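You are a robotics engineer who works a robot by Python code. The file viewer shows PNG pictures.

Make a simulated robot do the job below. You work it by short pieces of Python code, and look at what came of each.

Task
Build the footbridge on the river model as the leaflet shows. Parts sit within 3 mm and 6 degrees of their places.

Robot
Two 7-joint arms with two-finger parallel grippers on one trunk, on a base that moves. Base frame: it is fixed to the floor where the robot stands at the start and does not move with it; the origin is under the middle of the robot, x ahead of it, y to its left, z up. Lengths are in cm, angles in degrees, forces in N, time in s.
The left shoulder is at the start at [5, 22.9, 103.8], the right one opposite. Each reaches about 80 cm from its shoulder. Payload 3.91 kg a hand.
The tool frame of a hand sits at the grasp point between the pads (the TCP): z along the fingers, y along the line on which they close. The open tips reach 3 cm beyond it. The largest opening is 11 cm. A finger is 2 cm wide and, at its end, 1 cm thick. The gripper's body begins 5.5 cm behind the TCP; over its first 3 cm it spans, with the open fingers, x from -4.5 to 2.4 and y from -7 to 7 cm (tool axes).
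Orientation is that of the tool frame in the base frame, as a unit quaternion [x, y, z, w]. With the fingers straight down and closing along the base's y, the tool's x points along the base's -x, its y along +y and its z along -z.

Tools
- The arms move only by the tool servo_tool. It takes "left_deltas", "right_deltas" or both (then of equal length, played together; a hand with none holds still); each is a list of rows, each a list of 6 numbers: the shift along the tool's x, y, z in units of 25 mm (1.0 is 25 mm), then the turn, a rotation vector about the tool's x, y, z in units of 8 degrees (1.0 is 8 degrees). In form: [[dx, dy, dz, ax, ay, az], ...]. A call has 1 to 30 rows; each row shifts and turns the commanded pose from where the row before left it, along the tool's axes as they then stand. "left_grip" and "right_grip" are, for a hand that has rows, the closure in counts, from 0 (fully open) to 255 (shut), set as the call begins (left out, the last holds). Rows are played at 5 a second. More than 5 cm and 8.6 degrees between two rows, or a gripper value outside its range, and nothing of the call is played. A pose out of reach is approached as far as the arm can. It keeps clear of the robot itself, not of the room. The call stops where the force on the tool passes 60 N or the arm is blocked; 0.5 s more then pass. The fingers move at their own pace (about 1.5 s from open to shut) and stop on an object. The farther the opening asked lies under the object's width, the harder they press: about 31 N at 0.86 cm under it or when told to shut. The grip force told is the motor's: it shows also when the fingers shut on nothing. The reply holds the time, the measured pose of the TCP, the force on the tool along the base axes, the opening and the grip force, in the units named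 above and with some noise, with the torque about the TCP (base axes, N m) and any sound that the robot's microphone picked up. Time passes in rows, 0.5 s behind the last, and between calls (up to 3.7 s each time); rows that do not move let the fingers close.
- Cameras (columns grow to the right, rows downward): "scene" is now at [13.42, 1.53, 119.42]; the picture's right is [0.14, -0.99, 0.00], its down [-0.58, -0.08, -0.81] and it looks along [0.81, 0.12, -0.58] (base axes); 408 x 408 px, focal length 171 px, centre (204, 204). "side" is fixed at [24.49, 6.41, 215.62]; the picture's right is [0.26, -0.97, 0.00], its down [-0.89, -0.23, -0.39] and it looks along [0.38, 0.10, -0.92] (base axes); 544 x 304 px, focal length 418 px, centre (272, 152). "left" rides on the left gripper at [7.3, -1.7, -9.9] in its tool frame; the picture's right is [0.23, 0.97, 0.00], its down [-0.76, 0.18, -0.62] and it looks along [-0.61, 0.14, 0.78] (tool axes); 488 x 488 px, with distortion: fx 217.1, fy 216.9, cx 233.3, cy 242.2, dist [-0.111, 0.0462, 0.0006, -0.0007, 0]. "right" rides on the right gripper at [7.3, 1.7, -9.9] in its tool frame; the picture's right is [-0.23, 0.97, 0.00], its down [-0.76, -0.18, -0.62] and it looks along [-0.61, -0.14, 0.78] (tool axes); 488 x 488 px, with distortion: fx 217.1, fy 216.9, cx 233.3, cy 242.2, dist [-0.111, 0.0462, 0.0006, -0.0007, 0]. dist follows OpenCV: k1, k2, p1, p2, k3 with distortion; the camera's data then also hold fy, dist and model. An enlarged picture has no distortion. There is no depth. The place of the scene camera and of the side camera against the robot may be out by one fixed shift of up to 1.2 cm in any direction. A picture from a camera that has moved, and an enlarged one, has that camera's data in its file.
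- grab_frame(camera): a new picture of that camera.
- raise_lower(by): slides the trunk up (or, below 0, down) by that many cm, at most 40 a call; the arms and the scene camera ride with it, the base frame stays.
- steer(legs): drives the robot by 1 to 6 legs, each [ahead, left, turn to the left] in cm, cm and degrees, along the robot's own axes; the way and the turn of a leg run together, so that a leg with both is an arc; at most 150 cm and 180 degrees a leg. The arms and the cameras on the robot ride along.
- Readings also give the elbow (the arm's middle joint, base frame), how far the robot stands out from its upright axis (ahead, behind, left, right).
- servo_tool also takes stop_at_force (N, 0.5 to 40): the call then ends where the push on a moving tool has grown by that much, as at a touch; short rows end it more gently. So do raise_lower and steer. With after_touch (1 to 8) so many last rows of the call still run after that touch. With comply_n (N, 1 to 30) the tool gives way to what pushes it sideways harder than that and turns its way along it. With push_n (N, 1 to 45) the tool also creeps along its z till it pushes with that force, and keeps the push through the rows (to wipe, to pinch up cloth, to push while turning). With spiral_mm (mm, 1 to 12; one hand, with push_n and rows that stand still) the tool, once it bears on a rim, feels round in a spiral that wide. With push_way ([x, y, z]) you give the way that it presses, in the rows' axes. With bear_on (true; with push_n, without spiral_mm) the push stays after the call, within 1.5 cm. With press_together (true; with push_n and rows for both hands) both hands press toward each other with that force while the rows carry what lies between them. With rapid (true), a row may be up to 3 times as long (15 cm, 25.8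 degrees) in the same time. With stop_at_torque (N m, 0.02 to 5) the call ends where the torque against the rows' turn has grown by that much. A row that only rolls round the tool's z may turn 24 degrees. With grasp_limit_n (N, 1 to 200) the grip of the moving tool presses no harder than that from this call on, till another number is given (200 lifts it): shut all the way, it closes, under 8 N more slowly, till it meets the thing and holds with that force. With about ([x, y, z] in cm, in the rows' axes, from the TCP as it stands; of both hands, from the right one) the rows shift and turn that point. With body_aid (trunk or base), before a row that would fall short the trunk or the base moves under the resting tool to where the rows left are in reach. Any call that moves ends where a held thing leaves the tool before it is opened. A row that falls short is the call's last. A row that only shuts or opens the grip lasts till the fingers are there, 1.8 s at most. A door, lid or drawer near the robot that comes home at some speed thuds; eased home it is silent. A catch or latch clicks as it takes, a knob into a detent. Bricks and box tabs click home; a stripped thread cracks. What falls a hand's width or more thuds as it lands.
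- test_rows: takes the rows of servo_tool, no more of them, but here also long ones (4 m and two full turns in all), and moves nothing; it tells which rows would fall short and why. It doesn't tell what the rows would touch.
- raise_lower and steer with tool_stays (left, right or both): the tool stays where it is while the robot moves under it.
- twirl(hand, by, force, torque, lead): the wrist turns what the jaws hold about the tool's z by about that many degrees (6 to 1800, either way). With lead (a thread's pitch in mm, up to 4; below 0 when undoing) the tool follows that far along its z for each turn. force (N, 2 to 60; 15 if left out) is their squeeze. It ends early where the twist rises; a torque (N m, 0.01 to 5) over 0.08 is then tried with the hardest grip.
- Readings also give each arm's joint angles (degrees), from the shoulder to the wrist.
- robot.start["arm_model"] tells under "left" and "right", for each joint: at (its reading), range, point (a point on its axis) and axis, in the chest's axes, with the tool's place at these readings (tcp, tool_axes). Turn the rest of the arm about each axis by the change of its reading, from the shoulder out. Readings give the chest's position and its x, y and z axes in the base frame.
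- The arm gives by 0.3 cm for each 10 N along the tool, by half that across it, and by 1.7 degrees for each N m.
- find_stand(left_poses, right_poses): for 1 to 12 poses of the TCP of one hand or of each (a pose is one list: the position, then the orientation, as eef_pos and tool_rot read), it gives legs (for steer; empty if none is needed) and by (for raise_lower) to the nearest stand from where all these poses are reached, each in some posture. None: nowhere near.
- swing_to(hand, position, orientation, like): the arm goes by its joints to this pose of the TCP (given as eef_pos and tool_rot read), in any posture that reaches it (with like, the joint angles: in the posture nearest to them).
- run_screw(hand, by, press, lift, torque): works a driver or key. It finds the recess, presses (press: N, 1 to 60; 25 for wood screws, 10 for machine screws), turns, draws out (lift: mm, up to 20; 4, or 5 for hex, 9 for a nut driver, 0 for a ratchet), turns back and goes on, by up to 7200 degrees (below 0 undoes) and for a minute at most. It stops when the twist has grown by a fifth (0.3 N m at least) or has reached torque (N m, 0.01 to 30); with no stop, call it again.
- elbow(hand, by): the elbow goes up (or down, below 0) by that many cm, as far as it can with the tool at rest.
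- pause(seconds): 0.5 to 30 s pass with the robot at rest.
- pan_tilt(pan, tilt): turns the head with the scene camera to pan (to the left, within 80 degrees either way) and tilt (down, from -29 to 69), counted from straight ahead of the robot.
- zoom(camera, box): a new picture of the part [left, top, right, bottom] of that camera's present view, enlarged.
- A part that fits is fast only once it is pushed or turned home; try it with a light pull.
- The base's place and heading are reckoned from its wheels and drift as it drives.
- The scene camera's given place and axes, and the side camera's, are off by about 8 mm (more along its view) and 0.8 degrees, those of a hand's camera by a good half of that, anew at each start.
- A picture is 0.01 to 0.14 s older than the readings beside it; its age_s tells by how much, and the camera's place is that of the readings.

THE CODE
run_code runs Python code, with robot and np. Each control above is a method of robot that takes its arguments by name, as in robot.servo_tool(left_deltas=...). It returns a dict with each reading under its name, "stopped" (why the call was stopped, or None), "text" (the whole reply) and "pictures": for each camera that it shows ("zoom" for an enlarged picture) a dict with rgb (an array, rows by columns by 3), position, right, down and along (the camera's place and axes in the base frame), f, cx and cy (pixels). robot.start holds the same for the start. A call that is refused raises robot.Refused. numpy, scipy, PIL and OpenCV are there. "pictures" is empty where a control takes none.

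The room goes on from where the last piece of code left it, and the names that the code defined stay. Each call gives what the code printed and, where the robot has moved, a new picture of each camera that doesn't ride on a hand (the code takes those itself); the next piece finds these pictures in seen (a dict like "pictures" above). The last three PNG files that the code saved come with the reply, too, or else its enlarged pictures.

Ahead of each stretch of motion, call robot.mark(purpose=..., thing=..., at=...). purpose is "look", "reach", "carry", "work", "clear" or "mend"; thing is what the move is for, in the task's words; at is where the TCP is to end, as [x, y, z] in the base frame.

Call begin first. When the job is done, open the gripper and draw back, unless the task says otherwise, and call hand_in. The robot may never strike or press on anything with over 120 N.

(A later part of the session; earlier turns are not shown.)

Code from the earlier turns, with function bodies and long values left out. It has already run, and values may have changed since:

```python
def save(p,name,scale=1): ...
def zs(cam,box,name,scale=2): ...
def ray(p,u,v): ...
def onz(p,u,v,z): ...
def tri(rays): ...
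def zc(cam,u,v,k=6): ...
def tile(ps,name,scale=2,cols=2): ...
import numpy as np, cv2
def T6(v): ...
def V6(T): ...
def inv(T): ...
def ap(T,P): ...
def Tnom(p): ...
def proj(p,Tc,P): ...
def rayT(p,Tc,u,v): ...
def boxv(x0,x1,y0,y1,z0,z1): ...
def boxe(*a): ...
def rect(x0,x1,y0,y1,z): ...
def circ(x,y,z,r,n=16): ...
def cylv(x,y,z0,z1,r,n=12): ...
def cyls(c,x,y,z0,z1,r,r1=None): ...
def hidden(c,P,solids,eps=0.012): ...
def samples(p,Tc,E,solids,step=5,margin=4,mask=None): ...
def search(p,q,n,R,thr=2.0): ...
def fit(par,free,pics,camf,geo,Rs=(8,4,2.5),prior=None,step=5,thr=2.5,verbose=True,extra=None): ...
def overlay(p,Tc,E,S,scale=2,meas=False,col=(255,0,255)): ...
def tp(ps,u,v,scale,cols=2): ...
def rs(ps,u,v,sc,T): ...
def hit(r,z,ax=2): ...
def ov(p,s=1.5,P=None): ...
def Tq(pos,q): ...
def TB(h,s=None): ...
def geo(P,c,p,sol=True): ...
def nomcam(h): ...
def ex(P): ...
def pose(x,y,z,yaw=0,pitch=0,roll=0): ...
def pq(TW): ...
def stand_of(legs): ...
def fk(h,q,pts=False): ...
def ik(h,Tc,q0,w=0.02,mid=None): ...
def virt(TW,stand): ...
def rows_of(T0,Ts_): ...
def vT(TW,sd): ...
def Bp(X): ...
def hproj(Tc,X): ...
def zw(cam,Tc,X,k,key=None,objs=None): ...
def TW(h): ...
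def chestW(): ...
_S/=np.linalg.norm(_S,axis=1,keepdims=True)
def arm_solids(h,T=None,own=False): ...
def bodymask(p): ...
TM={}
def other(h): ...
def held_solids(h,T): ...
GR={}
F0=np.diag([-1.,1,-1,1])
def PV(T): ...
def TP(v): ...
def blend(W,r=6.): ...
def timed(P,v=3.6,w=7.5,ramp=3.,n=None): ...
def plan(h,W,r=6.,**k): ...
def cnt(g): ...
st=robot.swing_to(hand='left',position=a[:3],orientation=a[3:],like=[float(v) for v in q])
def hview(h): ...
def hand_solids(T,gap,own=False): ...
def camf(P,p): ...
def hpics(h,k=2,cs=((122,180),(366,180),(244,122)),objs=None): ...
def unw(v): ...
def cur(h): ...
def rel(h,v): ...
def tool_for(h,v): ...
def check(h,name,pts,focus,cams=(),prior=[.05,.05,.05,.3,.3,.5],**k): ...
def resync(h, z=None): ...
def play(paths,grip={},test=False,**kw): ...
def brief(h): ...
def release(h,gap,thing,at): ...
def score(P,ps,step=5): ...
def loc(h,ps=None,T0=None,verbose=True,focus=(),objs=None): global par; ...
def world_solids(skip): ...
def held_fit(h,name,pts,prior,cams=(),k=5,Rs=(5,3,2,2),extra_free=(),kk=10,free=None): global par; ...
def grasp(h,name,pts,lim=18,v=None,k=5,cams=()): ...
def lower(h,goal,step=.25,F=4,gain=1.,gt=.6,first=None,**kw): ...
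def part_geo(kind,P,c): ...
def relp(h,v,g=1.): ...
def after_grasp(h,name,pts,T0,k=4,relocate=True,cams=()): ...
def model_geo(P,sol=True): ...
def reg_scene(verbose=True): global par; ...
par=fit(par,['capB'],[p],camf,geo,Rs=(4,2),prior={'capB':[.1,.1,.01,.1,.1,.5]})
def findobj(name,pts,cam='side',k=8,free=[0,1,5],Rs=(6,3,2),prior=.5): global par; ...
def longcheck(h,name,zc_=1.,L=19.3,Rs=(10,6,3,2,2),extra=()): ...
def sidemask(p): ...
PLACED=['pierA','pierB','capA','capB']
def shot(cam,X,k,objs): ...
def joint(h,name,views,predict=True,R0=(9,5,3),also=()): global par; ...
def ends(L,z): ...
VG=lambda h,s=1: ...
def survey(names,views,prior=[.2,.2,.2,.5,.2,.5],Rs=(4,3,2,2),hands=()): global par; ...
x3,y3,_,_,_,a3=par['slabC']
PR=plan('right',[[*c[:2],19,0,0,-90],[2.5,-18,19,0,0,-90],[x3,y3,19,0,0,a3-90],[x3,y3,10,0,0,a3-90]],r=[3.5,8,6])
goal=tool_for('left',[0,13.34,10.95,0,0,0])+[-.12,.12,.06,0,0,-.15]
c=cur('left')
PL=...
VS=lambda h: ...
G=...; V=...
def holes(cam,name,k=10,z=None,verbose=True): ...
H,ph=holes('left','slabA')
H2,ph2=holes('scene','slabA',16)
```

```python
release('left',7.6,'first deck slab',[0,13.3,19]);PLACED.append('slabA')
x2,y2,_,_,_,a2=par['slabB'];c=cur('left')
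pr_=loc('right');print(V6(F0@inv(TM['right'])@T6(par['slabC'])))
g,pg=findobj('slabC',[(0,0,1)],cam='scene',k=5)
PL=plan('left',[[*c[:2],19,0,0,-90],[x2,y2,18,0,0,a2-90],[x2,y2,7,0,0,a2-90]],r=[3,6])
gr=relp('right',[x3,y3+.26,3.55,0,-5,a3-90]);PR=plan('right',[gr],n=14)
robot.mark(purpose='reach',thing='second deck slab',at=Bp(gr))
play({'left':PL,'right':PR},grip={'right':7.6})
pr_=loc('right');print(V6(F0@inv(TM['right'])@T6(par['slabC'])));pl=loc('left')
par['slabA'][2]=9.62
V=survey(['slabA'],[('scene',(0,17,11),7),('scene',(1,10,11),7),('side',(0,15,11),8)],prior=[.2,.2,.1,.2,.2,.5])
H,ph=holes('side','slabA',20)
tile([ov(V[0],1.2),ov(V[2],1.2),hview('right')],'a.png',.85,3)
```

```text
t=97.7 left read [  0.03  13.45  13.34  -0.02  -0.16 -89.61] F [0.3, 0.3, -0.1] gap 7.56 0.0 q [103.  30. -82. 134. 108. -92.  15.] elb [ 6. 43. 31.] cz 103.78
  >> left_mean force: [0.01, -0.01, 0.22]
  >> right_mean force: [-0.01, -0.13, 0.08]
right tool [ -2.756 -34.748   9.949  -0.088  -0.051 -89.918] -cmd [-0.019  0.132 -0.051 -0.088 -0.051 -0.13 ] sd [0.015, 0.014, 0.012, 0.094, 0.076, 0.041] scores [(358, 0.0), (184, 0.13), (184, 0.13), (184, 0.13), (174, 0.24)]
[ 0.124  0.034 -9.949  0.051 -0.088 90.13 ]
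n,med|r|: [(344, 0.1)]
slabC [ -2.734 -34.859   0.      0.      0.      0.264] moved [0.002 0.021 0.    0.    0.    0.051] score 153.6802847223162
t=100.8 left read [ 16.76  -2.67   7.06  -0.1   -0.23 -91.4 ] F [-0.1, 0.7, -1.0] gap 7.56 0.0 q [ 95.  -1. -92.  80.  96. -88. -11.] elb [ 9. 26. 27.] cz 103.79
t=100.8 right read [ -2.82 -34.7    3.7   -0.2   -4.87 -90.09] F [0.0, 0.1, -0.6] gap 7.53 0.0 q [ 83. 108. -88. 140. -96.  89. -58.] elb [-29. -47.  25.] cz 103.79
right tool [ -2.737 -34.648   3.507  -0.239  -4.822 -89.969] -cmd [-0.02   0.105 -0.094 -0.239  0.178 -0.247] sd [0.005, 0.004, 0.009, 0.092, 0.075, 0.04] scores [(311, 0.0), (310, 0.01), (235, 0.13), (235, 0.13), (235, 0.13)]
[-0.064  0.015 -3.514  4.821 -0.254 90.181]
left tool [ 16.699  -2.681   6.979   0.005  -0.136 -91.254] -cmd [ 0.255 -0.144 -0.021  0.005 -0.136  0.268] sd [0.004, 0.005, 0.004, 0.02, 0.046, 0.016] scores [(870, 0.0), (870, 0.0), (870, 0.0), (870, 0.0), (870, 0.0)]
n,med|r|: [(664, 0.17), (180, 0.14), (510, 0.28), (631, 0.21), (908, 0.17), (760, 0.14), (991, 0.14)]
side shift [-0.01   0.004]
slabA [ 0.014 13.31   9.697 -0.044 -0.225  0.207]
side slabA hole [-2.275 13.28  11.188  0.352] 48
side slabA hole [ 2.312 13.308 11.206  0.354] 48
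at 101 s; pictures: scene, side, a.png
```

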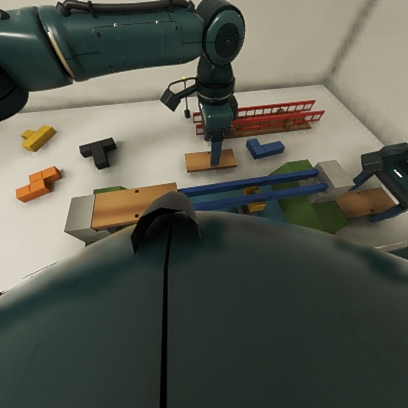

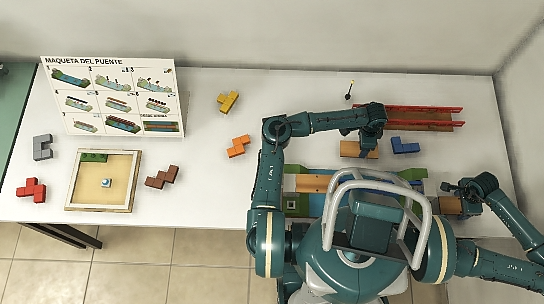

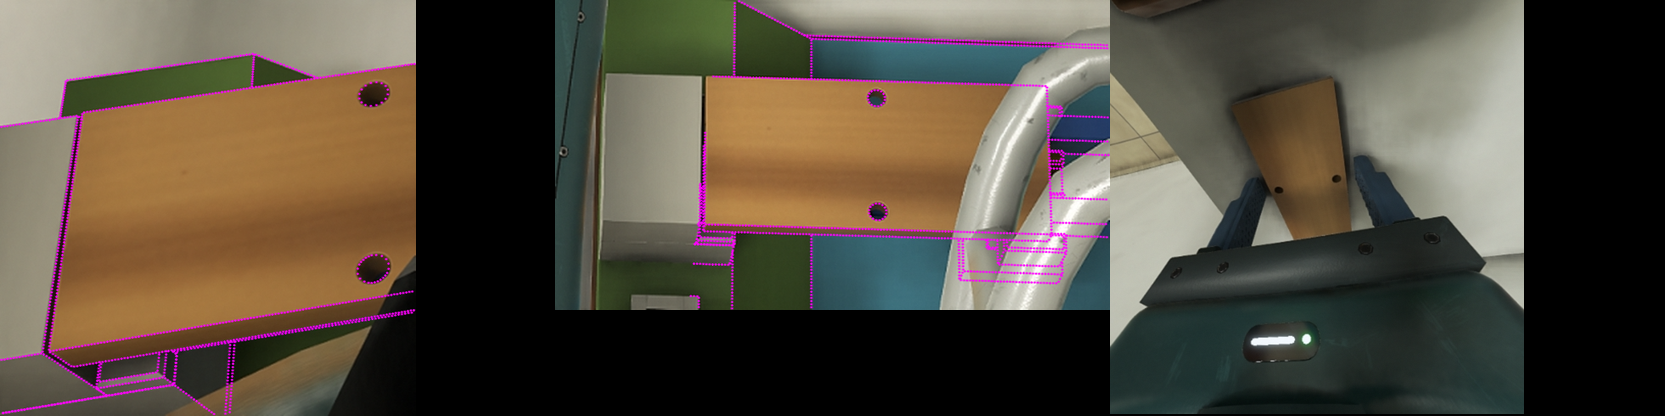

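```python
T0=TM['right'].copy()
play({'right':[cur('right')]},grip={'right':0},grasp_limit_n=18)
a=after_grasp('right','slabC',[(0,2.5,1.5)],T0,k=2,relocate=False)
assert 5.8<st['right_finger_gap']<6.1
goal=tool_for('right',[0,-13.35,11.0,0,0,0])+[-.08,-.13,0,0,0,.2];c=cur('right');print(goal)
PR=plan('right',[[c[0]+.5,c[1],19,0,-5,c[5]],[goal[0]+1,goal[1],18,0,-5,goal[5]],goal],r=[3.5,2.5],v=2.6)
gl=relp('left',[x2,y2,3.45,0,0,a2-90])
robot.mark(purpose='carry',thing='second deck slab',at=Bp(tool_for('right',[0,-13.35,9.65,0,0,0])))
play({'right':PR,'left':plan('left',[gl],v=1.)})
VS=lambda h:[(h,(0,2.5,1.5),2),(h,(0,0,1.5),4),('scene',(0,4,1),6),('scene',(0,-4,1),6),('side',(0,-5,1),8)]
G,V=joint('right','slabC',VS('right'))
tile([ov(V[0],1),ov(V[2],1.2),ov(V[3],1.2)],'a.png',1,3)
```

```text
t=101.8 right read [ -2.83 -34.69   3.71  -0.12  -4.8  -90.  ] F [-0.2, -0.8, 0.1] gap 5.95 17.4 q [ 83. 108. -88. 140. -96.  89. -58.] elb [-29. -47.  25.] cz 103.79
  >> left_mean force: [0.21, -0.17, -0.39]
  >> right_mean force: [-0.05, -0.12, -0.15]
n,med|r|: [(459, 0.14)]
slabC [ -2.73  -34.889  -0.001  -0.15   -0.393   0.176] in hand [-0.055  0.022 -3.516  4.672 -0.643 90.111] [0.005, 0.005, 0.009, 0.089, 0.225, 0.038]
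[ -0.063 -13.248  14.508  -0.634  -4.673 -89.911]
t=106.7 right read [ -0.12 -13.03  14.43  -0.75  -4.57 -89.81] F [0.0, 1.0, -0.1] gap 5.95 17.5 q [-24. 136.  46. 141. -55.  71. -19.] elb [-10. -38.  44.] cz 103.77
t=106.7 left read [ 16.41  -2.42   3.54  -0.1   -0.23 -91.4 ] F [-0.2, -0.4, -0.1] gap 7.56 0.1 q [ 93.  -0. -95.  81.  94. -85. -10.] elb [10. 27. 25.] cz 103.77
right tool [ -0.134 -13.102  14.34   -0.865  -4.632 -89.735] -cmd [-0.071  0.147 -0.168 -0.231  0.042  0.176] sd [0.004, 0.003, 0.004, 0.013, 0.019, 0.017] scores [(2338, 0.0), (2338, 0.0), (2338, 0.0), (2305, 0.04), (1147, 0.2)]
predicted [ -0.164 -13.331  10.832   0.042   0.23    0.357]
n,med|r|: [(1865, 0.13), (384, 0.16), (726, 0.43), (266, 0.35), (49, 0.22), (635, 0.21), (212, 0.29), (723, 0.21), (768, 0.11), (1311, 0.11), (1724, 0.13)]
slabC [ -0.167 -13.339  10.824   0.162   0.34    0.327] in hand [-0.048  0.019 -3.524  4.792 -0.531 90.089] [0.003, 0.004, 0.004, 0.045, 0.094, 0.022] scene [ -15.359    5.45    35.005 -150.413   -0.49  -100.599]
at 107 s; pictures: scene, side, a.png
```

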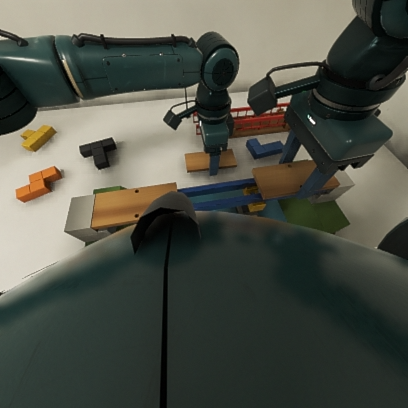

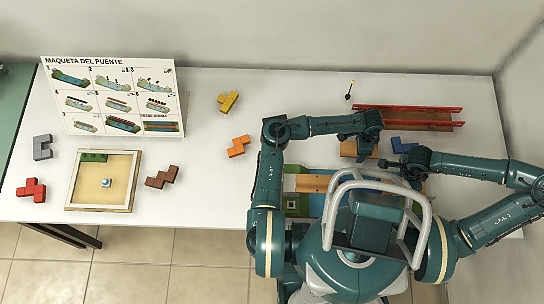

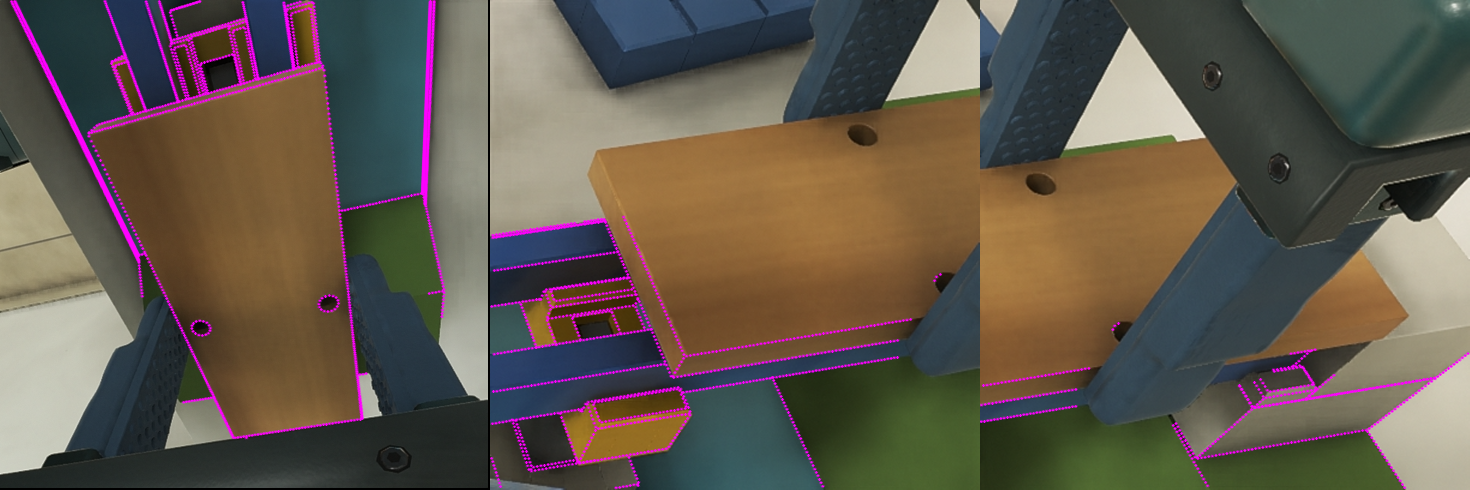

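```python
def arm_solids(h,T=None,own=False):
    T=TW(h) if T is None else T
    S=hand_solids(T,st[h+'_finger_gap']);s=-1.7 if h=='left' else 1.7
    P=ap(chestW(),fk(h,st[h+'_joint angles'],True)[1])
    for a,b,r in ((P[1],P[3],6.5),(P[3],P[5],5.3),(P[5],P[6],5.3)): S.append(np.r_[a+r*_S,b+r*_S])
    S+=[ap(T,boxv(5.5,10.2,s-2.1,s+2.1,-13.3,-8.7)),ap(T,boxv(2,9,s-2,s+1.5,-15,-10.5)),ap(T,boxv(-7,-4,-2.5,2.5,-14,-7))]
    return S
GR['right']=G
lower('right',[0,-13.35,10.4,0,0.1,0],F=3,gain=.8,gt=.4,step=.2,first=.05)
G,V=joint('right','slabC',VS('right'));GR['right']=G
if abs(par['slabC'][0])<.06 and abs(par['slabC'][1]+13.35)<.08 and not st['stopped']:
    lower('right',[0,-13.35,9.7,0,0.1,0],F=4,gain=.6,gt=.3,step=.22)
    G,V=joint('right','slabC',VS('right'))
    if st['stopped']: resync('right')
    H,ph=holes('right','slabC');H2,ph2=holes('scene','slabC',16)
tile([ov(V[2],1.2),ov(V[3],1.2)],'a.png',.9,2)
```

```text
correction [ 0.124 -0.002 -0.424  0.097 -0.064 -0.277]
t=107.7 right read [ -0.09 -13.14  13.9   -0.46  -5.09 -90.4 ] F [-0.3, 0.4, 2.2] gap 5.95 17.5 q [-25. 136.  45. 141. -56.  70. -18.] elb [-10. -37.  44.] cz 103.78
right tool [  0.069 -13.113  13.933  -0.639  -4.948 -90.283] -cmd [ 0.007  0.137 -0.151 -0.102 -0.211 -0.094] sd [0.003, 0.003, 0.004, 0.012, 0.017, 0.016] scores [(2471, 0.0), (2471, 0.0), (2470, 0.0), (2470, 0.0), (2425, 0.02)]
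predicted [  0.047 -13.369  10.419  -0.155   0.116  -0.203]
n,med|r|: [(1910, 0.13), (337, 0.18), (790, 0.32), (316, 0.34), (77, 0.19), (639, 0.24), (230, 0.36), (717, 0.24), (893, 0.1), (1291, 0.13), (1804, 0.13)]
slabC [  0.041 -13.393  10.408  -1.381   0.26   -0.231] in hand [-0.026  0.013 -3.536  3.567 -0.385 90.074] [0.002, 0.003, 0.004, 0.052, 0.072, 0.022] scene [ -15.375    5.487   35.012 -150.384   -0.524 -100.61 ]
correction [-0.031 -0.024 -0.703  0.048  0.414  0.13 ]
t=108.9 right read [  0.11 -13.06  13.23  -0.7   -4.24 -90.32] F [-0.1, -0.7, 1.3] gap 5.95 17.4 q [-26. 136.  45. 142. -57.  69. -18.] elb [-10. -37.  44.] cz 103.78
right tool [ -0.002 -13.129  13.293  -0.892  -4.298 -90.186] -cmd [-0.033  0.146 -0.088 -0.403  0.025 -0.127] sd [0.004, 0.003, 0.004, 0.013, 0.021, 0.015] scores [(2179, 0.0), (2179, 0.0), (2179, 0.0), (2177, 0.0), (2164, 0.01)]
predicted [ -0.044 -13.368   9.765  -0.73    0.511  -0.15 ]
n,med|r|: [(1915, 0.14), (348, 0.2), (780, 0.51), (288, 0.36), (62, 0.17), (644, 0.25), (158, 0.37), (723, 0.3), (840, 0.15), (1018, 0.1), (1692, 0.16)]
slabC [ -0.047 -13.363   9.766  -0.359   0.499  -0.157] in hand [-0.031  0.011 -3.535  3.938 -0.397 90.066] [0.002, 0.003, 0.004, 0.051, 0.073, 0.022] scene [ -15.374    5.48    35.012 -150.387   -0.526 -100.619]
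right slabC hole [ -2.322 -13.345  11.286   0.347] 132
right slabC hole [  2.267 -13.352  11.246   0.347] 132
scene slabC hole [ -1.979 -13.167  11.286  -0.055] 10
scene slabC hole [  2.243 -13.378  11.246   0.344] 69
at 109 s; pictures: scene, side, a.png
```

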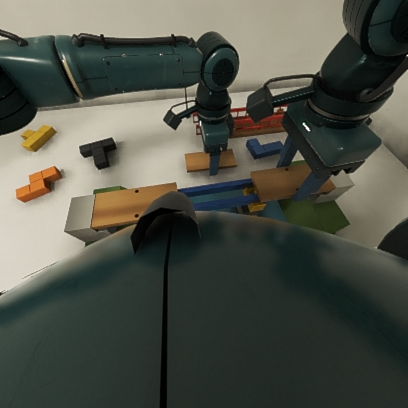

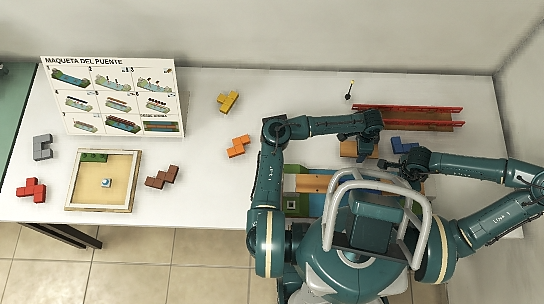

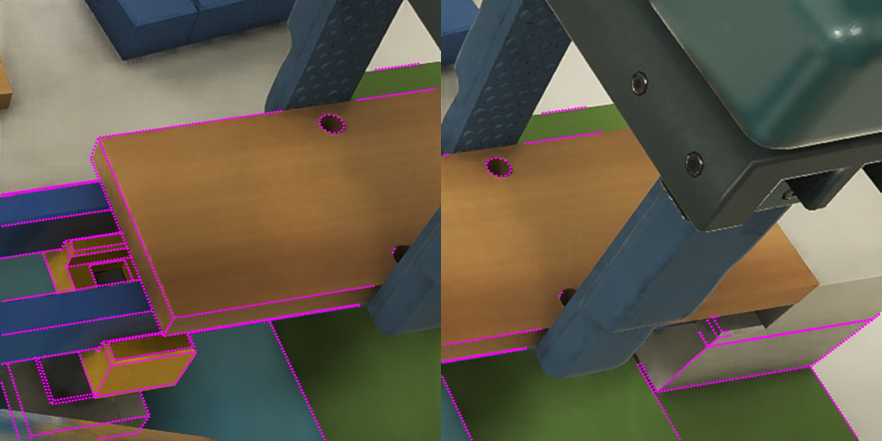

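```python
release('right',7.4,'second deck slab',[0,-13.3,19]);PLACED.append('slabC')
par['slabC'][2]=9.69;par['slabC'][3:5]=0
G,V=joint('right','slabC',VS('right'),predict=False);H,ph=holes('right','slabC')
xr,yr=par['railA'][:2];c=cur('right')
PR=plan('right',[[*c[:2],19,0,-3,-90],[xr,yr,17,0,0,-90],[xr,yr,11,0,0,-90]],r=[3,5])
play({'right':PR},test=True)
q0,_=ik('right',inv(chestW())@TP([2,-16,21,0,0,-90]),np.array(st['right_joint angles']))
q1,e=ik('right',inv(chestW())@TP([xr,yr,15,0,0,-90]),np.array([120,42,-115,80,-70,88,-52.]));print(q0,q1,e)
for t in np.linspace(0,1,9):
    T,P,_=fk('right',q0+(q1-q0)*t,True);print(PV(chestW()@T).round(),ap(chestW(),P[3]).round())
```

```text
t=109.4 right read [ -0.06 -13.05  13.1   -0.7   -4.24 -90.32] F [1.1, 0.1, 0.7] gap 7.5 0.0 q [-26. 136.  44. 142. -57.  69. -18.] elb [-10. -37.  44.] cz 103.77
  >> left_mean force: [0.24, 0.18, 0.15]
  >> right_mean force: [-0.04, -0.43, 0.43]
right tool [ -0.012 -13.133  13.165  -0.857  -4.222 -90.198] -cmd [-0.043  0.142 -0.216 -0.368  0.101 -0.139] sd [0.002, 0.002, 0.003, 0.01, 0.017, 0.013] scores [(2594, 0.0), (2594, 0.0), (2594, 0.0), (2594, 0.0), (2377, 0.05)]
n,med|r|: [(1876, 0.14), (366, 0.08), (862, 0.47), (284, 0.28), (61, 0.19), (637, 0.26), (269, 0.22), (718, 0.39), (1133, 0.13), (1161, 0.11), (2062, 0.14)]
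slabC [ -0.031 -13.35    9.744  -0.141  -0.016  -0.202] in hand [-0.034  0.033 -3.428  4.081 -0.872 89.994] [0.002, 0.002, 0.003, 0.046, 0.057, 0.018] scene [ -15.346    5.487   35.005 -150.408   -0.542 -100.583]
right slabC hole [ -2.32  -13.33   11.243   0.346] 130
right slabC hole [  2.265 -13.336  11.244   0.345] 142
14 rows: every row is in reach
[-18.386 125.037  48.542 132.274 -48.928  84.83  -29.306] [ 114.211   41.582 -109.257   80.603  -71.945   90.382  -54.031] 7.708564347280454e-05
[  2. -16.  21.  -0.   0. -90.] [-14. -41.  41.]
[   5.  -22.   23.    3.   10. -103.] [-19. -45.  37.]
[   7.  -27.   22.    1.   20. -112.] [-21. -47.  32.]
[  10.  -30.   19.   -3.   29. -116.] [-20. -48.  26.]
[  13.  -29.   16.   -8.   34. -116.] [-17. -48.  22.]
[  17.  -25.   13.  -10.   35. -110.] [-11. -46.  20.]
[  20.  -21.   12.   -8.   29. -102.] [ -5. -44.  22.]
[ 23. -19.  12.  -5.  17. -94.] [ -1. -40.  27.]
[ 27. -20.  15.   0.   0. -90.] [  1. -36.  33.]
at 109 s; pictures: scene, side, 757_zoom.png, 758_zoom.png, 759_zoom.png
```

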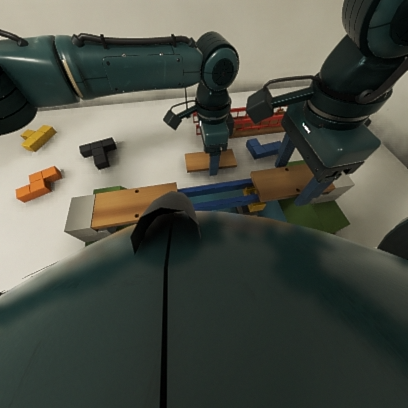

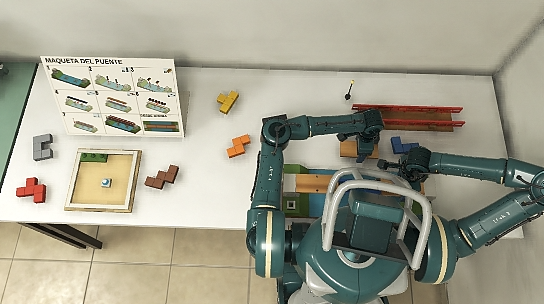

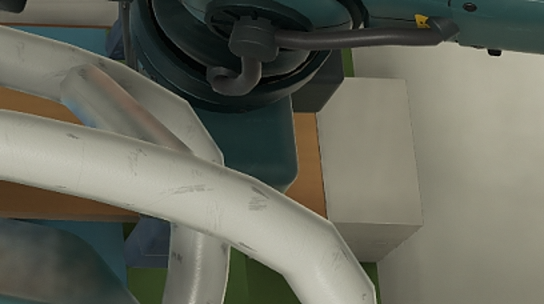

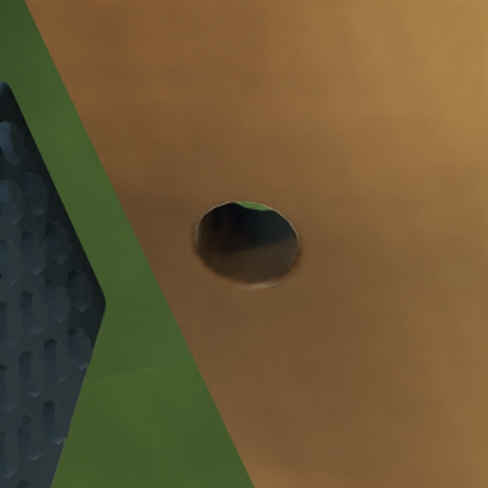

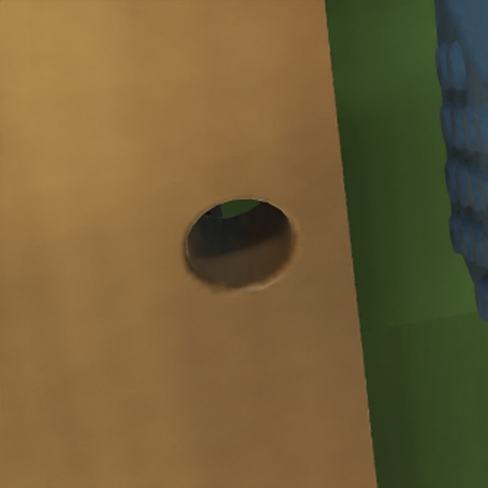

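```python
c=cur('right')
PR=plan('right',[[*c[:2],19.5,0,-3,-90],[9,-23,19,0,0,-90],[xr,yr-1,16.5,0,0,-90],[xr,yr,11.5,0,0,-90]],r=[3,6,4],v=3)
robot.mark(purpose='reach',thing='first railing',at=Bp([xr,yr,6]))
play({'right':PR})
pr_=loc('right');pl=loc('left');d=V6(F0@inv(TM['left'])@T6(par['slabB']));print(d)
V=survey(['slabC'],[('scene',(0,-17,11),7),('scene',(0,-9,11),7),('side',(0,-18,11),8)],prior=[.2,.2,.1,.2,.2,.5])
g,pg=findobj('slabB',[(0,0,1)],cam='scene',k=6)
tile([hview('left'),hview('right'),ov(V[0],1.2)],'a.png',.9,3)
```

```text
t=113.3 right read [ 26.8  -19.94  11.41  -0.12  -0.39 -90.34] F [1.1, -0.4, -0.1] gap 7.5 0.0 q [-54. 146.  44.  82. -57.  74. -59.] elb [  1. -33.  38.] cz 103.8
right tool [ 26.696 -19.94   11.316  -0.213  -0.204 -90.098] -cmd [-0.009  0.058 -0.184 -0.213 -0.204 -0.098] sd [0.004, 0.01, 0.008, 0.023, 0.043, 0.013] scores [(1597, 0.0), (1597, 0.0), (1597, 0.0), (1597, 0.0), (1593, 0.0)]
left tool [ 16.399  -2.472   3.532   0.043  -0.13  -91.239] -cmd [ 0.211 -0.079  0.061  0.043 -0.13   0.418] sd [0.003, 0.003, 0.003, 0.019, 0.041, 0.022] scores [(793, 0.0), (793, 0.0), (793, 0.0), (732, 0.05), (341, 0.09)]
[ 0.056  0.043 -3.532  0.13   0.044 89.716]
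n,med|r|: [(742, 0.28), (917, 0.47), (359, 0.27), (626, 0.2), (685, 0.25), (673, 0.35), (882, 0.15)]
side shift [0.002 0.011]
slabC [ -0.013 -13.413   9.688  -0.023  -0.123  -0.133]
n,med|r|: [(282, 0.07)]
slabB [16.443 -2.529  0.     0.     0.    -1.456] moved [-0.001  0.008  0.     0.     0.     0.067] score 146.4263503412239
at 113 s; pictures: scene, side, a.png
```

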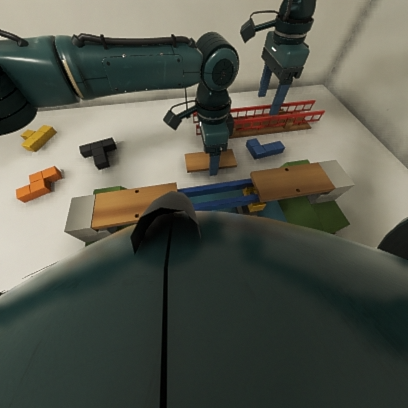

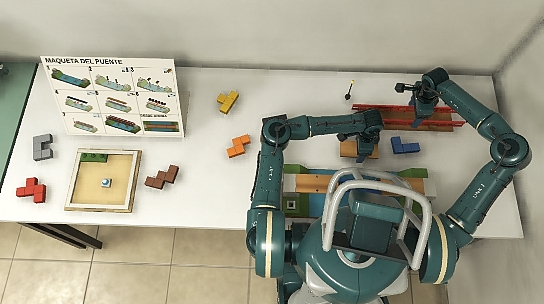

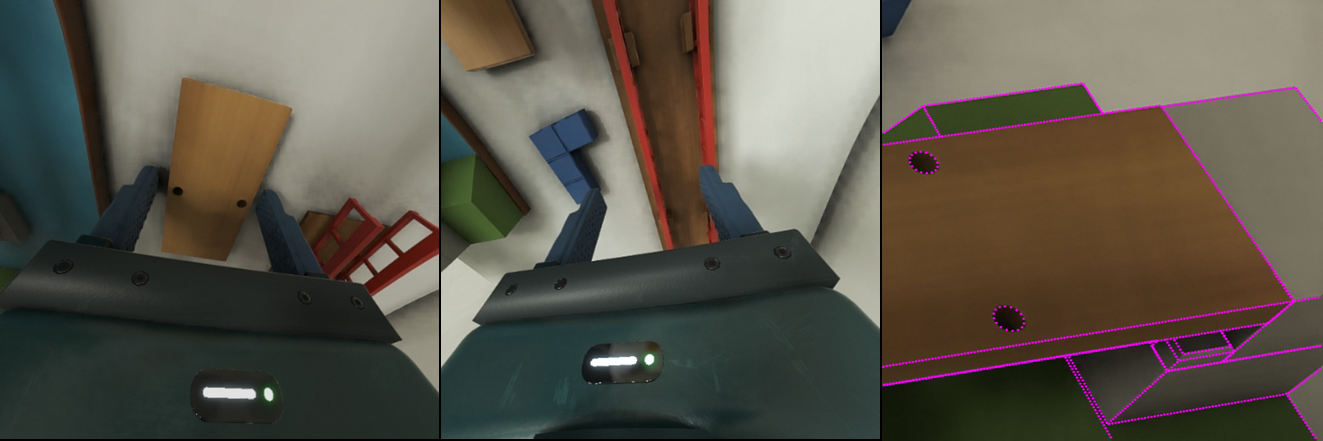

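```python
T0=TM['left'].copy()
robot.mark(purpose='reach',thing='third deck slab',at=Bp(cur('left')))
play({'left':[cur('left')]},grip={'left':0},grasp_limit_n=18)
a=after_grasp('left','slabB',[(0,2.5,1.5)],T0,k=2,relocate=False)
assert 5.8<st['left_finger_gap']<6.1
goal=tool_for('left',[0,-.04,11.15,0,0,0])+[-.17,.13,.04,0,0,-.25];c=cur('left');print(goal)
PL=plan('left',[[*c[:2],18.5,0,0,c[5]],[*goal[:2],18.5,0,0,goal[5]],goal],r=[7,3],v=2.6)
robot.mark(purpose='carry',thing='third deck slab',at=Bp(tool_for('left',[0,0,9.69,0,0,0])))
play({'left':PL})
VB=[('left',(0,2.5,1.5),2),('left',(0,6.6,1.),4),('left',(0,0,1.5),4),('scene',(1,4,1),6),('scene',(0,-5,1),6)]
G,V=joint('left','slabB',VB,also=['slabA','slabC']);print(par['slabA'],par['slabC'])
for tl in (20,30,35):
    for X in ([xr,yr-1.3,5.8],[-2.3,-1.3,15.5],[2.3,-1.3,15.5],[-2.3,-1.3,19]):
        q,e=ik('right',inv(chestW())@TP([*X,0,tl,-90]),np.array([-45,138,50,110,-57,74,-30.]));print(tl,X,q.round(),round(e,2))
tile([ov(V[0],1),ov(V[1],1),ov(V[4],1.2)],'a.png',1,3)
```

```text
t=114.4 left read [ 16.41  -2.41   3.56  -0.1   -0.23 -91.49] F [-1.2, 1.0, -0.3] gap 5.98 17.9 q [ 93.  -0. -95.  81.  94. -85. -11.] elb [10. 27. 25.] cz 103.8
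  >> left_mean force: [-0.13, -0.15, 0.18]
  >> right_mean force: [-0.13, 0.04, 0.14]
n,med|r|: [(459, 0.09)]
slabB [16.411 -2.541  0.002 -0.07   0.093 -1.442] in hand [ 0.061  0.01  -3.529  0.06   0.136 89.797] [0.004, 0.004, 0.008, 0.078, 0.219, 0.035]
[ -0.189   0.155  14.719   0.136  -0.06  -90.047]
t=117.9 left read [ -0.08   0.02  14.7    0.05  -0.25 -89.77] F [0.1, 0.2, -0.1] gap 5.98 18.4 q [106.   4. -83. 112. 108. -91.  20.] elb [ 8. 29. 33.] cz 103.76
left tool [ -0.015   0.04   14.68    0.128  -0.212 -89.76 ] -cmd [ 0.174 -0.115 -0.039 -0.008 -0.151  0.288] sd [0.004, 0.024, 0.004, 0.014, 0.031, 0.025] scores [(1233, 0.0), (1233, 0.0), (790, 0.16), (790, 0.16), (790, 0.16)]
predicted [ 0.004 -0.035 11.151 -0.151  0.007  0.038]
n,med|r|: [(1095, 0.14), (804, 0.12), (454, 0.2), (188, 0.17), (278, 0.5), (645, 0.2), (548, 0.22), (33, 0.26), (257, 0.11), (793, 0.12), (784, 0.08)]
slabB [ 0.016 -0.068 11.174 -0.096 -0.073  0.064] in hand [ 0.095  0.023 -3.507  0.115  0.055 89.823] [0.003, 0.004, 0.004, 0.052, 0.083, 0.02] scene [ -15.343    5.413   35.014 -150.413   -0.438 -100.601]
[ 0.016 13.284  9.745  0.063 -0.095  0.26 ] [ -0.015 -13.413   9.697   0.037  -0.115  -0.144]
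20 [np.float64(26.70442318121136), np.float64(-21.297734190053195), 5.8] [-59. 139.  37.  80. -38.  60. -78.] 0.0
20 [-2.3, -1.3, 15.5] [-41. 137.  68. 143. -56.  52.  -2.] 0.0
20 [2.3, -1.3, 15.5] [-39. 140.  60. 135. -52.  51. -14.] 0.0
20 [-2.3, -1.3, 19] [-32. 137.  67. 140. -45.  55.  -9.] 0.0
30 [np.float64(26.70442318121136), np.float64(-21.297734190053195), 5.8] [-59. 138.  33.  78. -24.  59. -90.] 0.0
30 [-2.3, -1.3, 15.5] [-36. 133.  59. 144. -51.  42. -13.] 1.0
30 [2.3, -1.3, 15.5] [-37. 134.  54. 138. -50.  41. -21.] 0.0
30 [-2.3, -1.3, 19] [-32. 130.  63. 143. -45.  47. -14.] 0.0
35 [np.float64(26.70442318121136), np.float64(-21.297734190053195), 5.8] [-60. 137.  31.  77. -17.  60. -96.] 0.0
35 [-2.3, -1.3, 15.5] [-27. 135.  46. 144. -40.  33. -28.] 1.58
35 [2.3, -1.3, 15.5] [-38. 131.  53. 139. -50.  38. -24.] 0.0
35 [-2.3, -1.3, 19] [-29. 128.  57. 144. -42.  42. -20.] 0.34
at 118 s; pictures: scene, side, a.png
```

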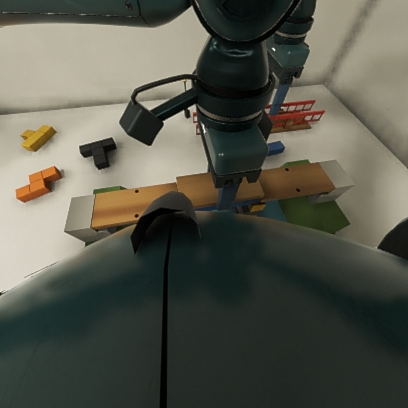

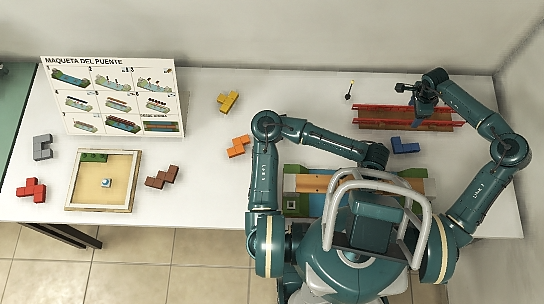

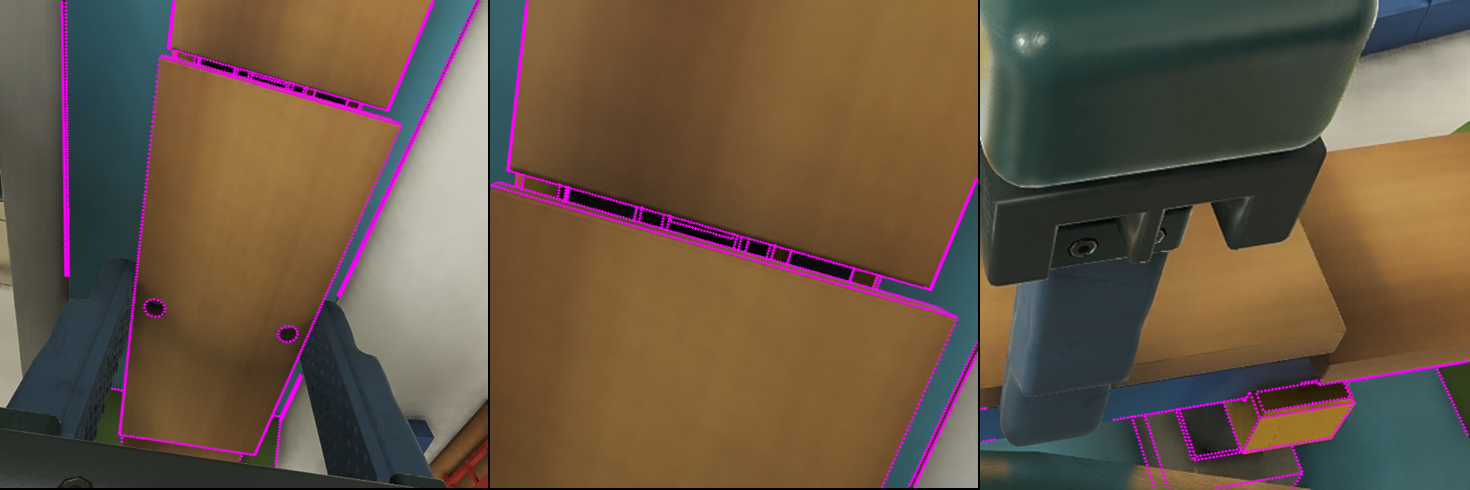

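```python
GR['left']=G;par['slabA'][2]=9.7
lower('left',[0,-.05,10.42,0,0,0],F=3,gain=.5,gt=0,step=.2)
G,V=joint('left','slabB',VB);GR['left']=G
if abs(par['slabB'][0])<.06 and abs(par['slabB'][1]+.05)<.08 and abs(par['slabB'][3])<.5 and not st['stopped']:
    lower('left',[0,-.05,9.69,0,0,0],F=4,gain=.6,gt=0,step=.2)
    G,V=joint('left','slabB',VB)
    if st['stopped']: resync('left')
    H,ph=holes('left','slabB')
tile([V[0],V[4]],'a.png',.9,2)
```

```text
correction [-0.006  0.007 -0.754  0.     0.    -0.032]
t=119.0 left read [ -0.04  -0.03  14.03   0.05  -0.25 -89.77] F [-0.5, 0.0, 0.1] gap 5.98 18.4 q [105.   4. -84. 113. 107. -91.  21.] elb [ 9. 29. 32.] cz 103.76
left tool [  0.031   0.074  13.995   0.195  -0.284 -89.771] -cmd [ 0.226 -0.087  0.029  0.059 -0.223  0.308] sd [0.004, 0.024, 0.004, 0.013, 0.03, 0.024] scores [(1286, 0.0), (820, 0.15), (820, 0.15), (820, 0.15), (820, 0.15)]
predicted [ 0.066 -0.037 10.489 -0.168 -0.14   0.052]
n,med|r|: [(1126, 0.2), (682, 0.17), (467, 0.21), (132, 0.12), (143, 0.7), (640, 0.25), (508, 0.23), (21, 0.06), (293, 0.11), (812, 0.21), (876, 0.15)]
slabB [ 0.051  0.04  10.471 -0.135 -0.176  0.028] in hand [ 0.017  0.007 -3.525  0.148  0.02  89.799] [0.002, 0.002, 0.004, 0.049, 0.087, 0.019] scene [ -15.363    5.423   35.006 -150.401   -0.459 -100.573]
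at 119 s; pictures: scene, side, a.png
```

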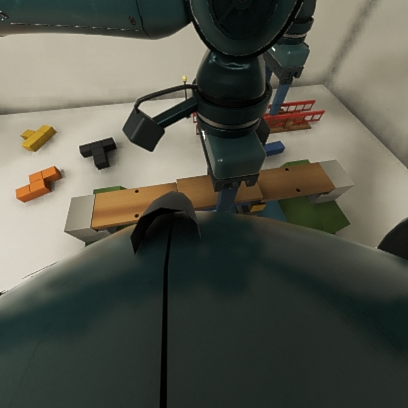

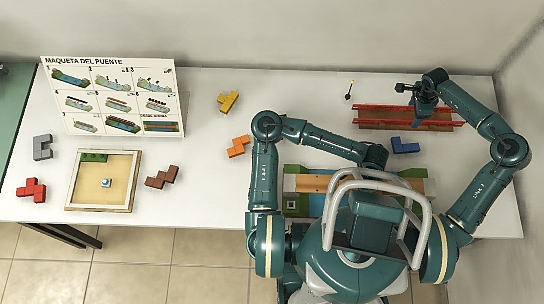

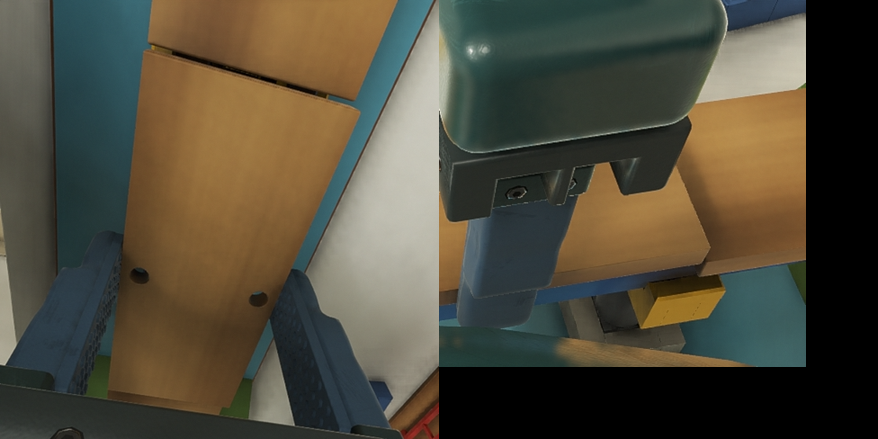

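```python
par['slabB'][1]=0
Z=[shot('scene',X,20,['slabA','slabB','slabC']) for X in ((-2.5,-6.7,11.3),(2.5,6.7,11.5))]+[shot('left',(0,6.65,11.3),8,['slabA','slabB'])]
for p in Z[:2]:p['occ']=[]
P=fit(par,[('slabB',[0,1]),('slabA',[0,1]),('slabC',[0,1])],Z[:2],camf,geo,Rs=(6,4,2),step=3,thr=1.2);print(P['slabA'],P['slabB'],P['slabC'])
H,ph=holes('left','slabB');HA,_=holes('scene','slabA',16);HC_,_=holes('scene','slabC',16)
tile([ov(p,1.3,P) for p in Z[:2]]+[ov(Z[2],1,P)],'a.png',1,3)
```

```text
n,med|r|: [(371, 0.27), (256, 0.37)]
[ 0.022 13.285  9.7    0.063 -0.095  0.26 ] [ 0.046 -0.064 10.471 -0.135 -0.176  0.028] [ -0.018 -13.433   9.697   0.037  -0.115  -0.144]
left slabB hole [-2.248  0.045 11.963  0.344] 147
left slabB hole [ 2.334  0.049 11.977  0.347] 135
scene slabA hole [-2.301 13.283 11.196  0.363] 57
scene slabA hole [ 2.304 13.307 11.203  0.353] 86
scene slabC hole [ -2.323 -13.403  11.192   0.348] 84
scene slabC hole [  2.281 -13.42   11.201   0.334] 0
at 119 s; pictures: a.png
```

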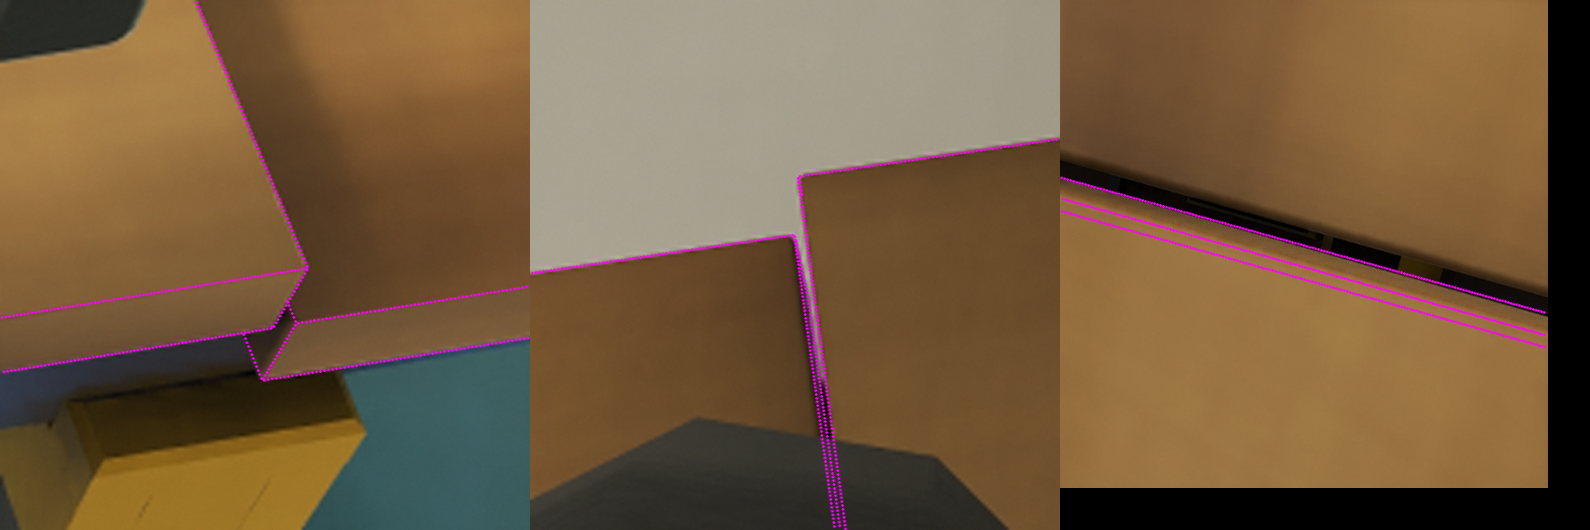

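```python
c=cur('left');t=c+[-.035,0,9.68-10.47,0,0,0]
play({'left':[np.r_[t[:2],z,t[3:]] for z in np.linspace(c[2],t[2],5)[1:]]},stop_at_force=4)
ps=loc('left');SP=reg_scene(False)
if st['stopped']: resync('left')
par['slabB']=V6(TM['left']@GR['left']);par['slabB'][1]=-.06;print(par['slabB'])
Z=[shot('scene',X,20,['slabA','slabB','slabC']) for X in ((-2.5,-6.7,11.),(2.5,6.7,11.2))]
for p in Z[:2]:p['occ']=[]
P=fit(par,[('slabB',[0,1]),('slabA',[0,1]),('slabC',[0,1])],Z[:2],camf,geo,Rs=(4,3,2),step=3,thr=1.2);print(P['slabA'],P['slabB'],P['slabC'])
tile([ov(Z[0],1.3,P),Z[0],Z[1]],'a.png',1,3)
```

```text
t=120.7 left read [ -0.04  -0.02  13.23   0.05  -0.25 -89.77] F [-0.1, -0.7, 0.3] gap 5.98 18.1 q [105.   4. -85. 114. 106. -89.  21.] elb [ 9. 29. 32.] cz 103.73
  >> stopped in row 4 (left hand): the force on the tool changed by as much as was asked; the commanded pose now lies on the row's line, as far along as the tool got
left tool [ -0.06    0.067  13.254   0.136  -0.287 -89.768] -cmd [-0.017  0.085  0.027  0.083 -0.036  0.005] sd [0.004, 0.023, 0.004, 0.013, 0.03, 0.024] scores [(1261, 0.0), (1259, 0.0), (1259, 0.0), (1258, 0.0), (1258, 0.0)]
[-0.044 -0.06   9.73  -0.138 -0.117  0.032]
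n,med|r|: [(436, 0.27), (245, 0.4)]
[ 0.019 13.28   9.7    0.063 -0.095  0.26 ] [-0.049 -0.08   9.73  -0.138 -0.117  0.032] [ -0.027 -13.389   9.697   0.037  -0.115  -0.144]
at 121 s; pictures: scene, side, a.png
```

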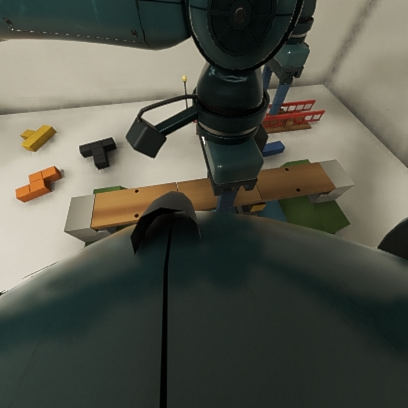

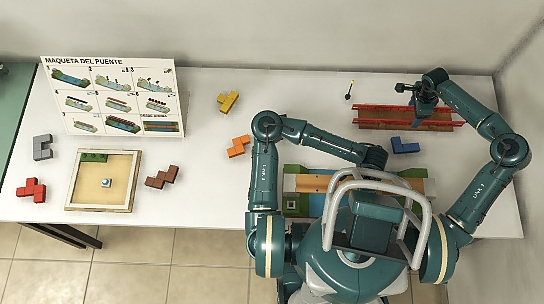

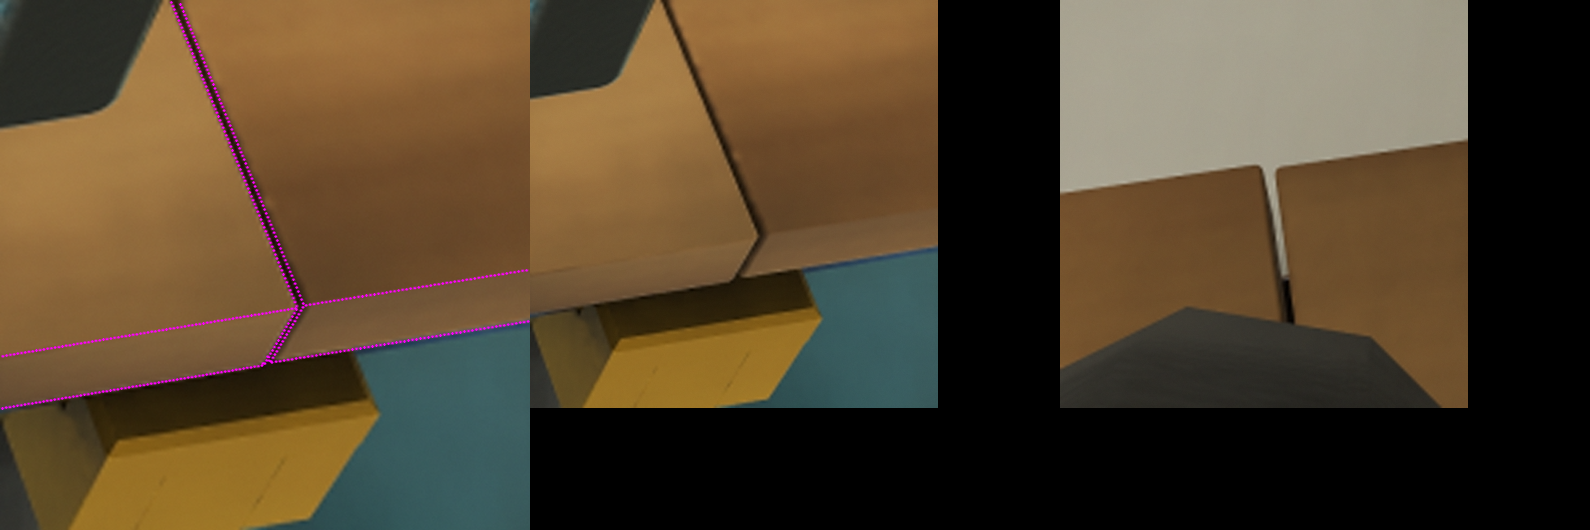

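```python
for k in ('slabA','slabB','slabC'):par[k]=P[k]
release('left',7.6,'third deck slab',[10,27,17]);PLACED.append('slabB')
c=cur('left')
PL=plan('left',[[*c[:2],19.5,0,0,-90],[10,27,17,0,-25,-122]],r=[3],v=3)
play({'left':PL})
pl=loc('left')
V=survey(['slabA','slabB','slabC'],[('scene',(0,y,11),7) for y in (16,5,-3,-10,-17)]+[('side',(0,15,11),8),('side',(0,-18,11),8)],prior=[.2,.2,.1,.2,.2,.5],hands=['left'])
HL={n:holes('scene',n,16)[0] for n in ('slabA','slabB','slabC')}
for tl in (0,10,15,20):
    s=-3*np.sin(np.radians(tl))*.8
    for X in (2.3,-2.3):
        print(tl,X,end=' ');play({'right':[np.array([*a,0,tl,-90.]) for a in ([xr,yr+s,6],[xr,yr+s,12],[X+8,-5+s,19],[X,s,18],[X,s,15.5])]},test=True)
tile([hview('left')],'a.png',1,1)
```

```text
t=121.2 left read [ -0.04  -0.02  13.23   0.05  -0.25 -89.77] F [0.0, 0.3, 0.5] gap 7.57 0.1 q [105.   4. -85. 114. 106. -89.  21.] elb [ 9. 29. 32.] cz 103.73
  >> left_mean force: [0.5, -0.09, 0.01]
  >> right_mean force: [0.12, 0.07, -0.06]
t=124.6 left read [  10.2    26.99   16.92    0.27  -25.08 -122.11] F [0.5, -0.1, -0.5] gap 7.57 0.1 q [  86.   60.  -64.  112.  120. -100.  -63.] elb [-4. 55. 23.] cz 103.48
left tool [  10.117   27.004   16.88     0.305  -25.107 -122.11 ] -cmd [ 0.117  0.004 -0.12   0.305 -0.107 -0.11 ] sd [0.012, 0.007, 0.011, 0.023, 0.029, 0.018] scores [(1118, 0.0), (1118, 0.0), (1118, 0.0), (1118, 0.0), (1117, 0.0)]
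n,med|r|: [(648, 0.2), (201, 0.09), (673, 0.18), (699, 0.18), (744, 0.22), (1097, 0.36), (363, 0.3), (665, 0.24), (701, 0.2), (392, 0.12), (891, 0.15), (768, 0.22), (825, 0.22), (680, 0.22)]
side shift [-0.004  0.003]
slabA [ 0.019 13.308  9.704 -0.067 -0.189  0.14 ]
slabB [-0.057 -0.071  9.728 -0.064  0.141  0.017]
slabC [ -0.031 -13.396   9.703  -0.019  -0.063  -0.158]
scene slabA hole [-2.293 13.284 11.196  0.356] 65
scene slabA hole [ 2.297 13.297 11.211  0.352] 86
scene slabB hole [-2.365 -0.077 11.233  0.35 ] 91
scene slabB hole [ 2.234 -0.073 11.222  0.351] 80
scene slabC hole [ -2.342 -13.397  11.2     0.348] 84
scene slabC hole [  2.25  -13.406  11.205   0.346] 75
0 2.3 5 rows: right hand would fall short: row 4, 5 (row 4: joint 2 at its end (1 is at the shoulder); short by 4.8 cm and 0.0 degrees; another posture of the arm reaches the last pose; with body_aid the robot looks for a place from which the rows are in reach)
0 -2.3 5 rows: right hand would fall short: row 4, 5 (row 4: joint 2 at its end (1 is at the shoulder); short by 4.6 cm and 0.0 degrees; another posture of the arm reaches the last pose; with body_aid the robot looks for a place from which the rows are in reach)
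10 2.3 5 rows: every row is in reach
10 -2.3 5 rows: every row is in reach
15 2.3 5 rows: every row is in reach
15 -2.3 5 rows: every row is in reach
20 2.3 5 rows: every row is in reach
20 -2.3 5 rows: every row is in reach
at 125 s; pictures: scene, side, a.png
```

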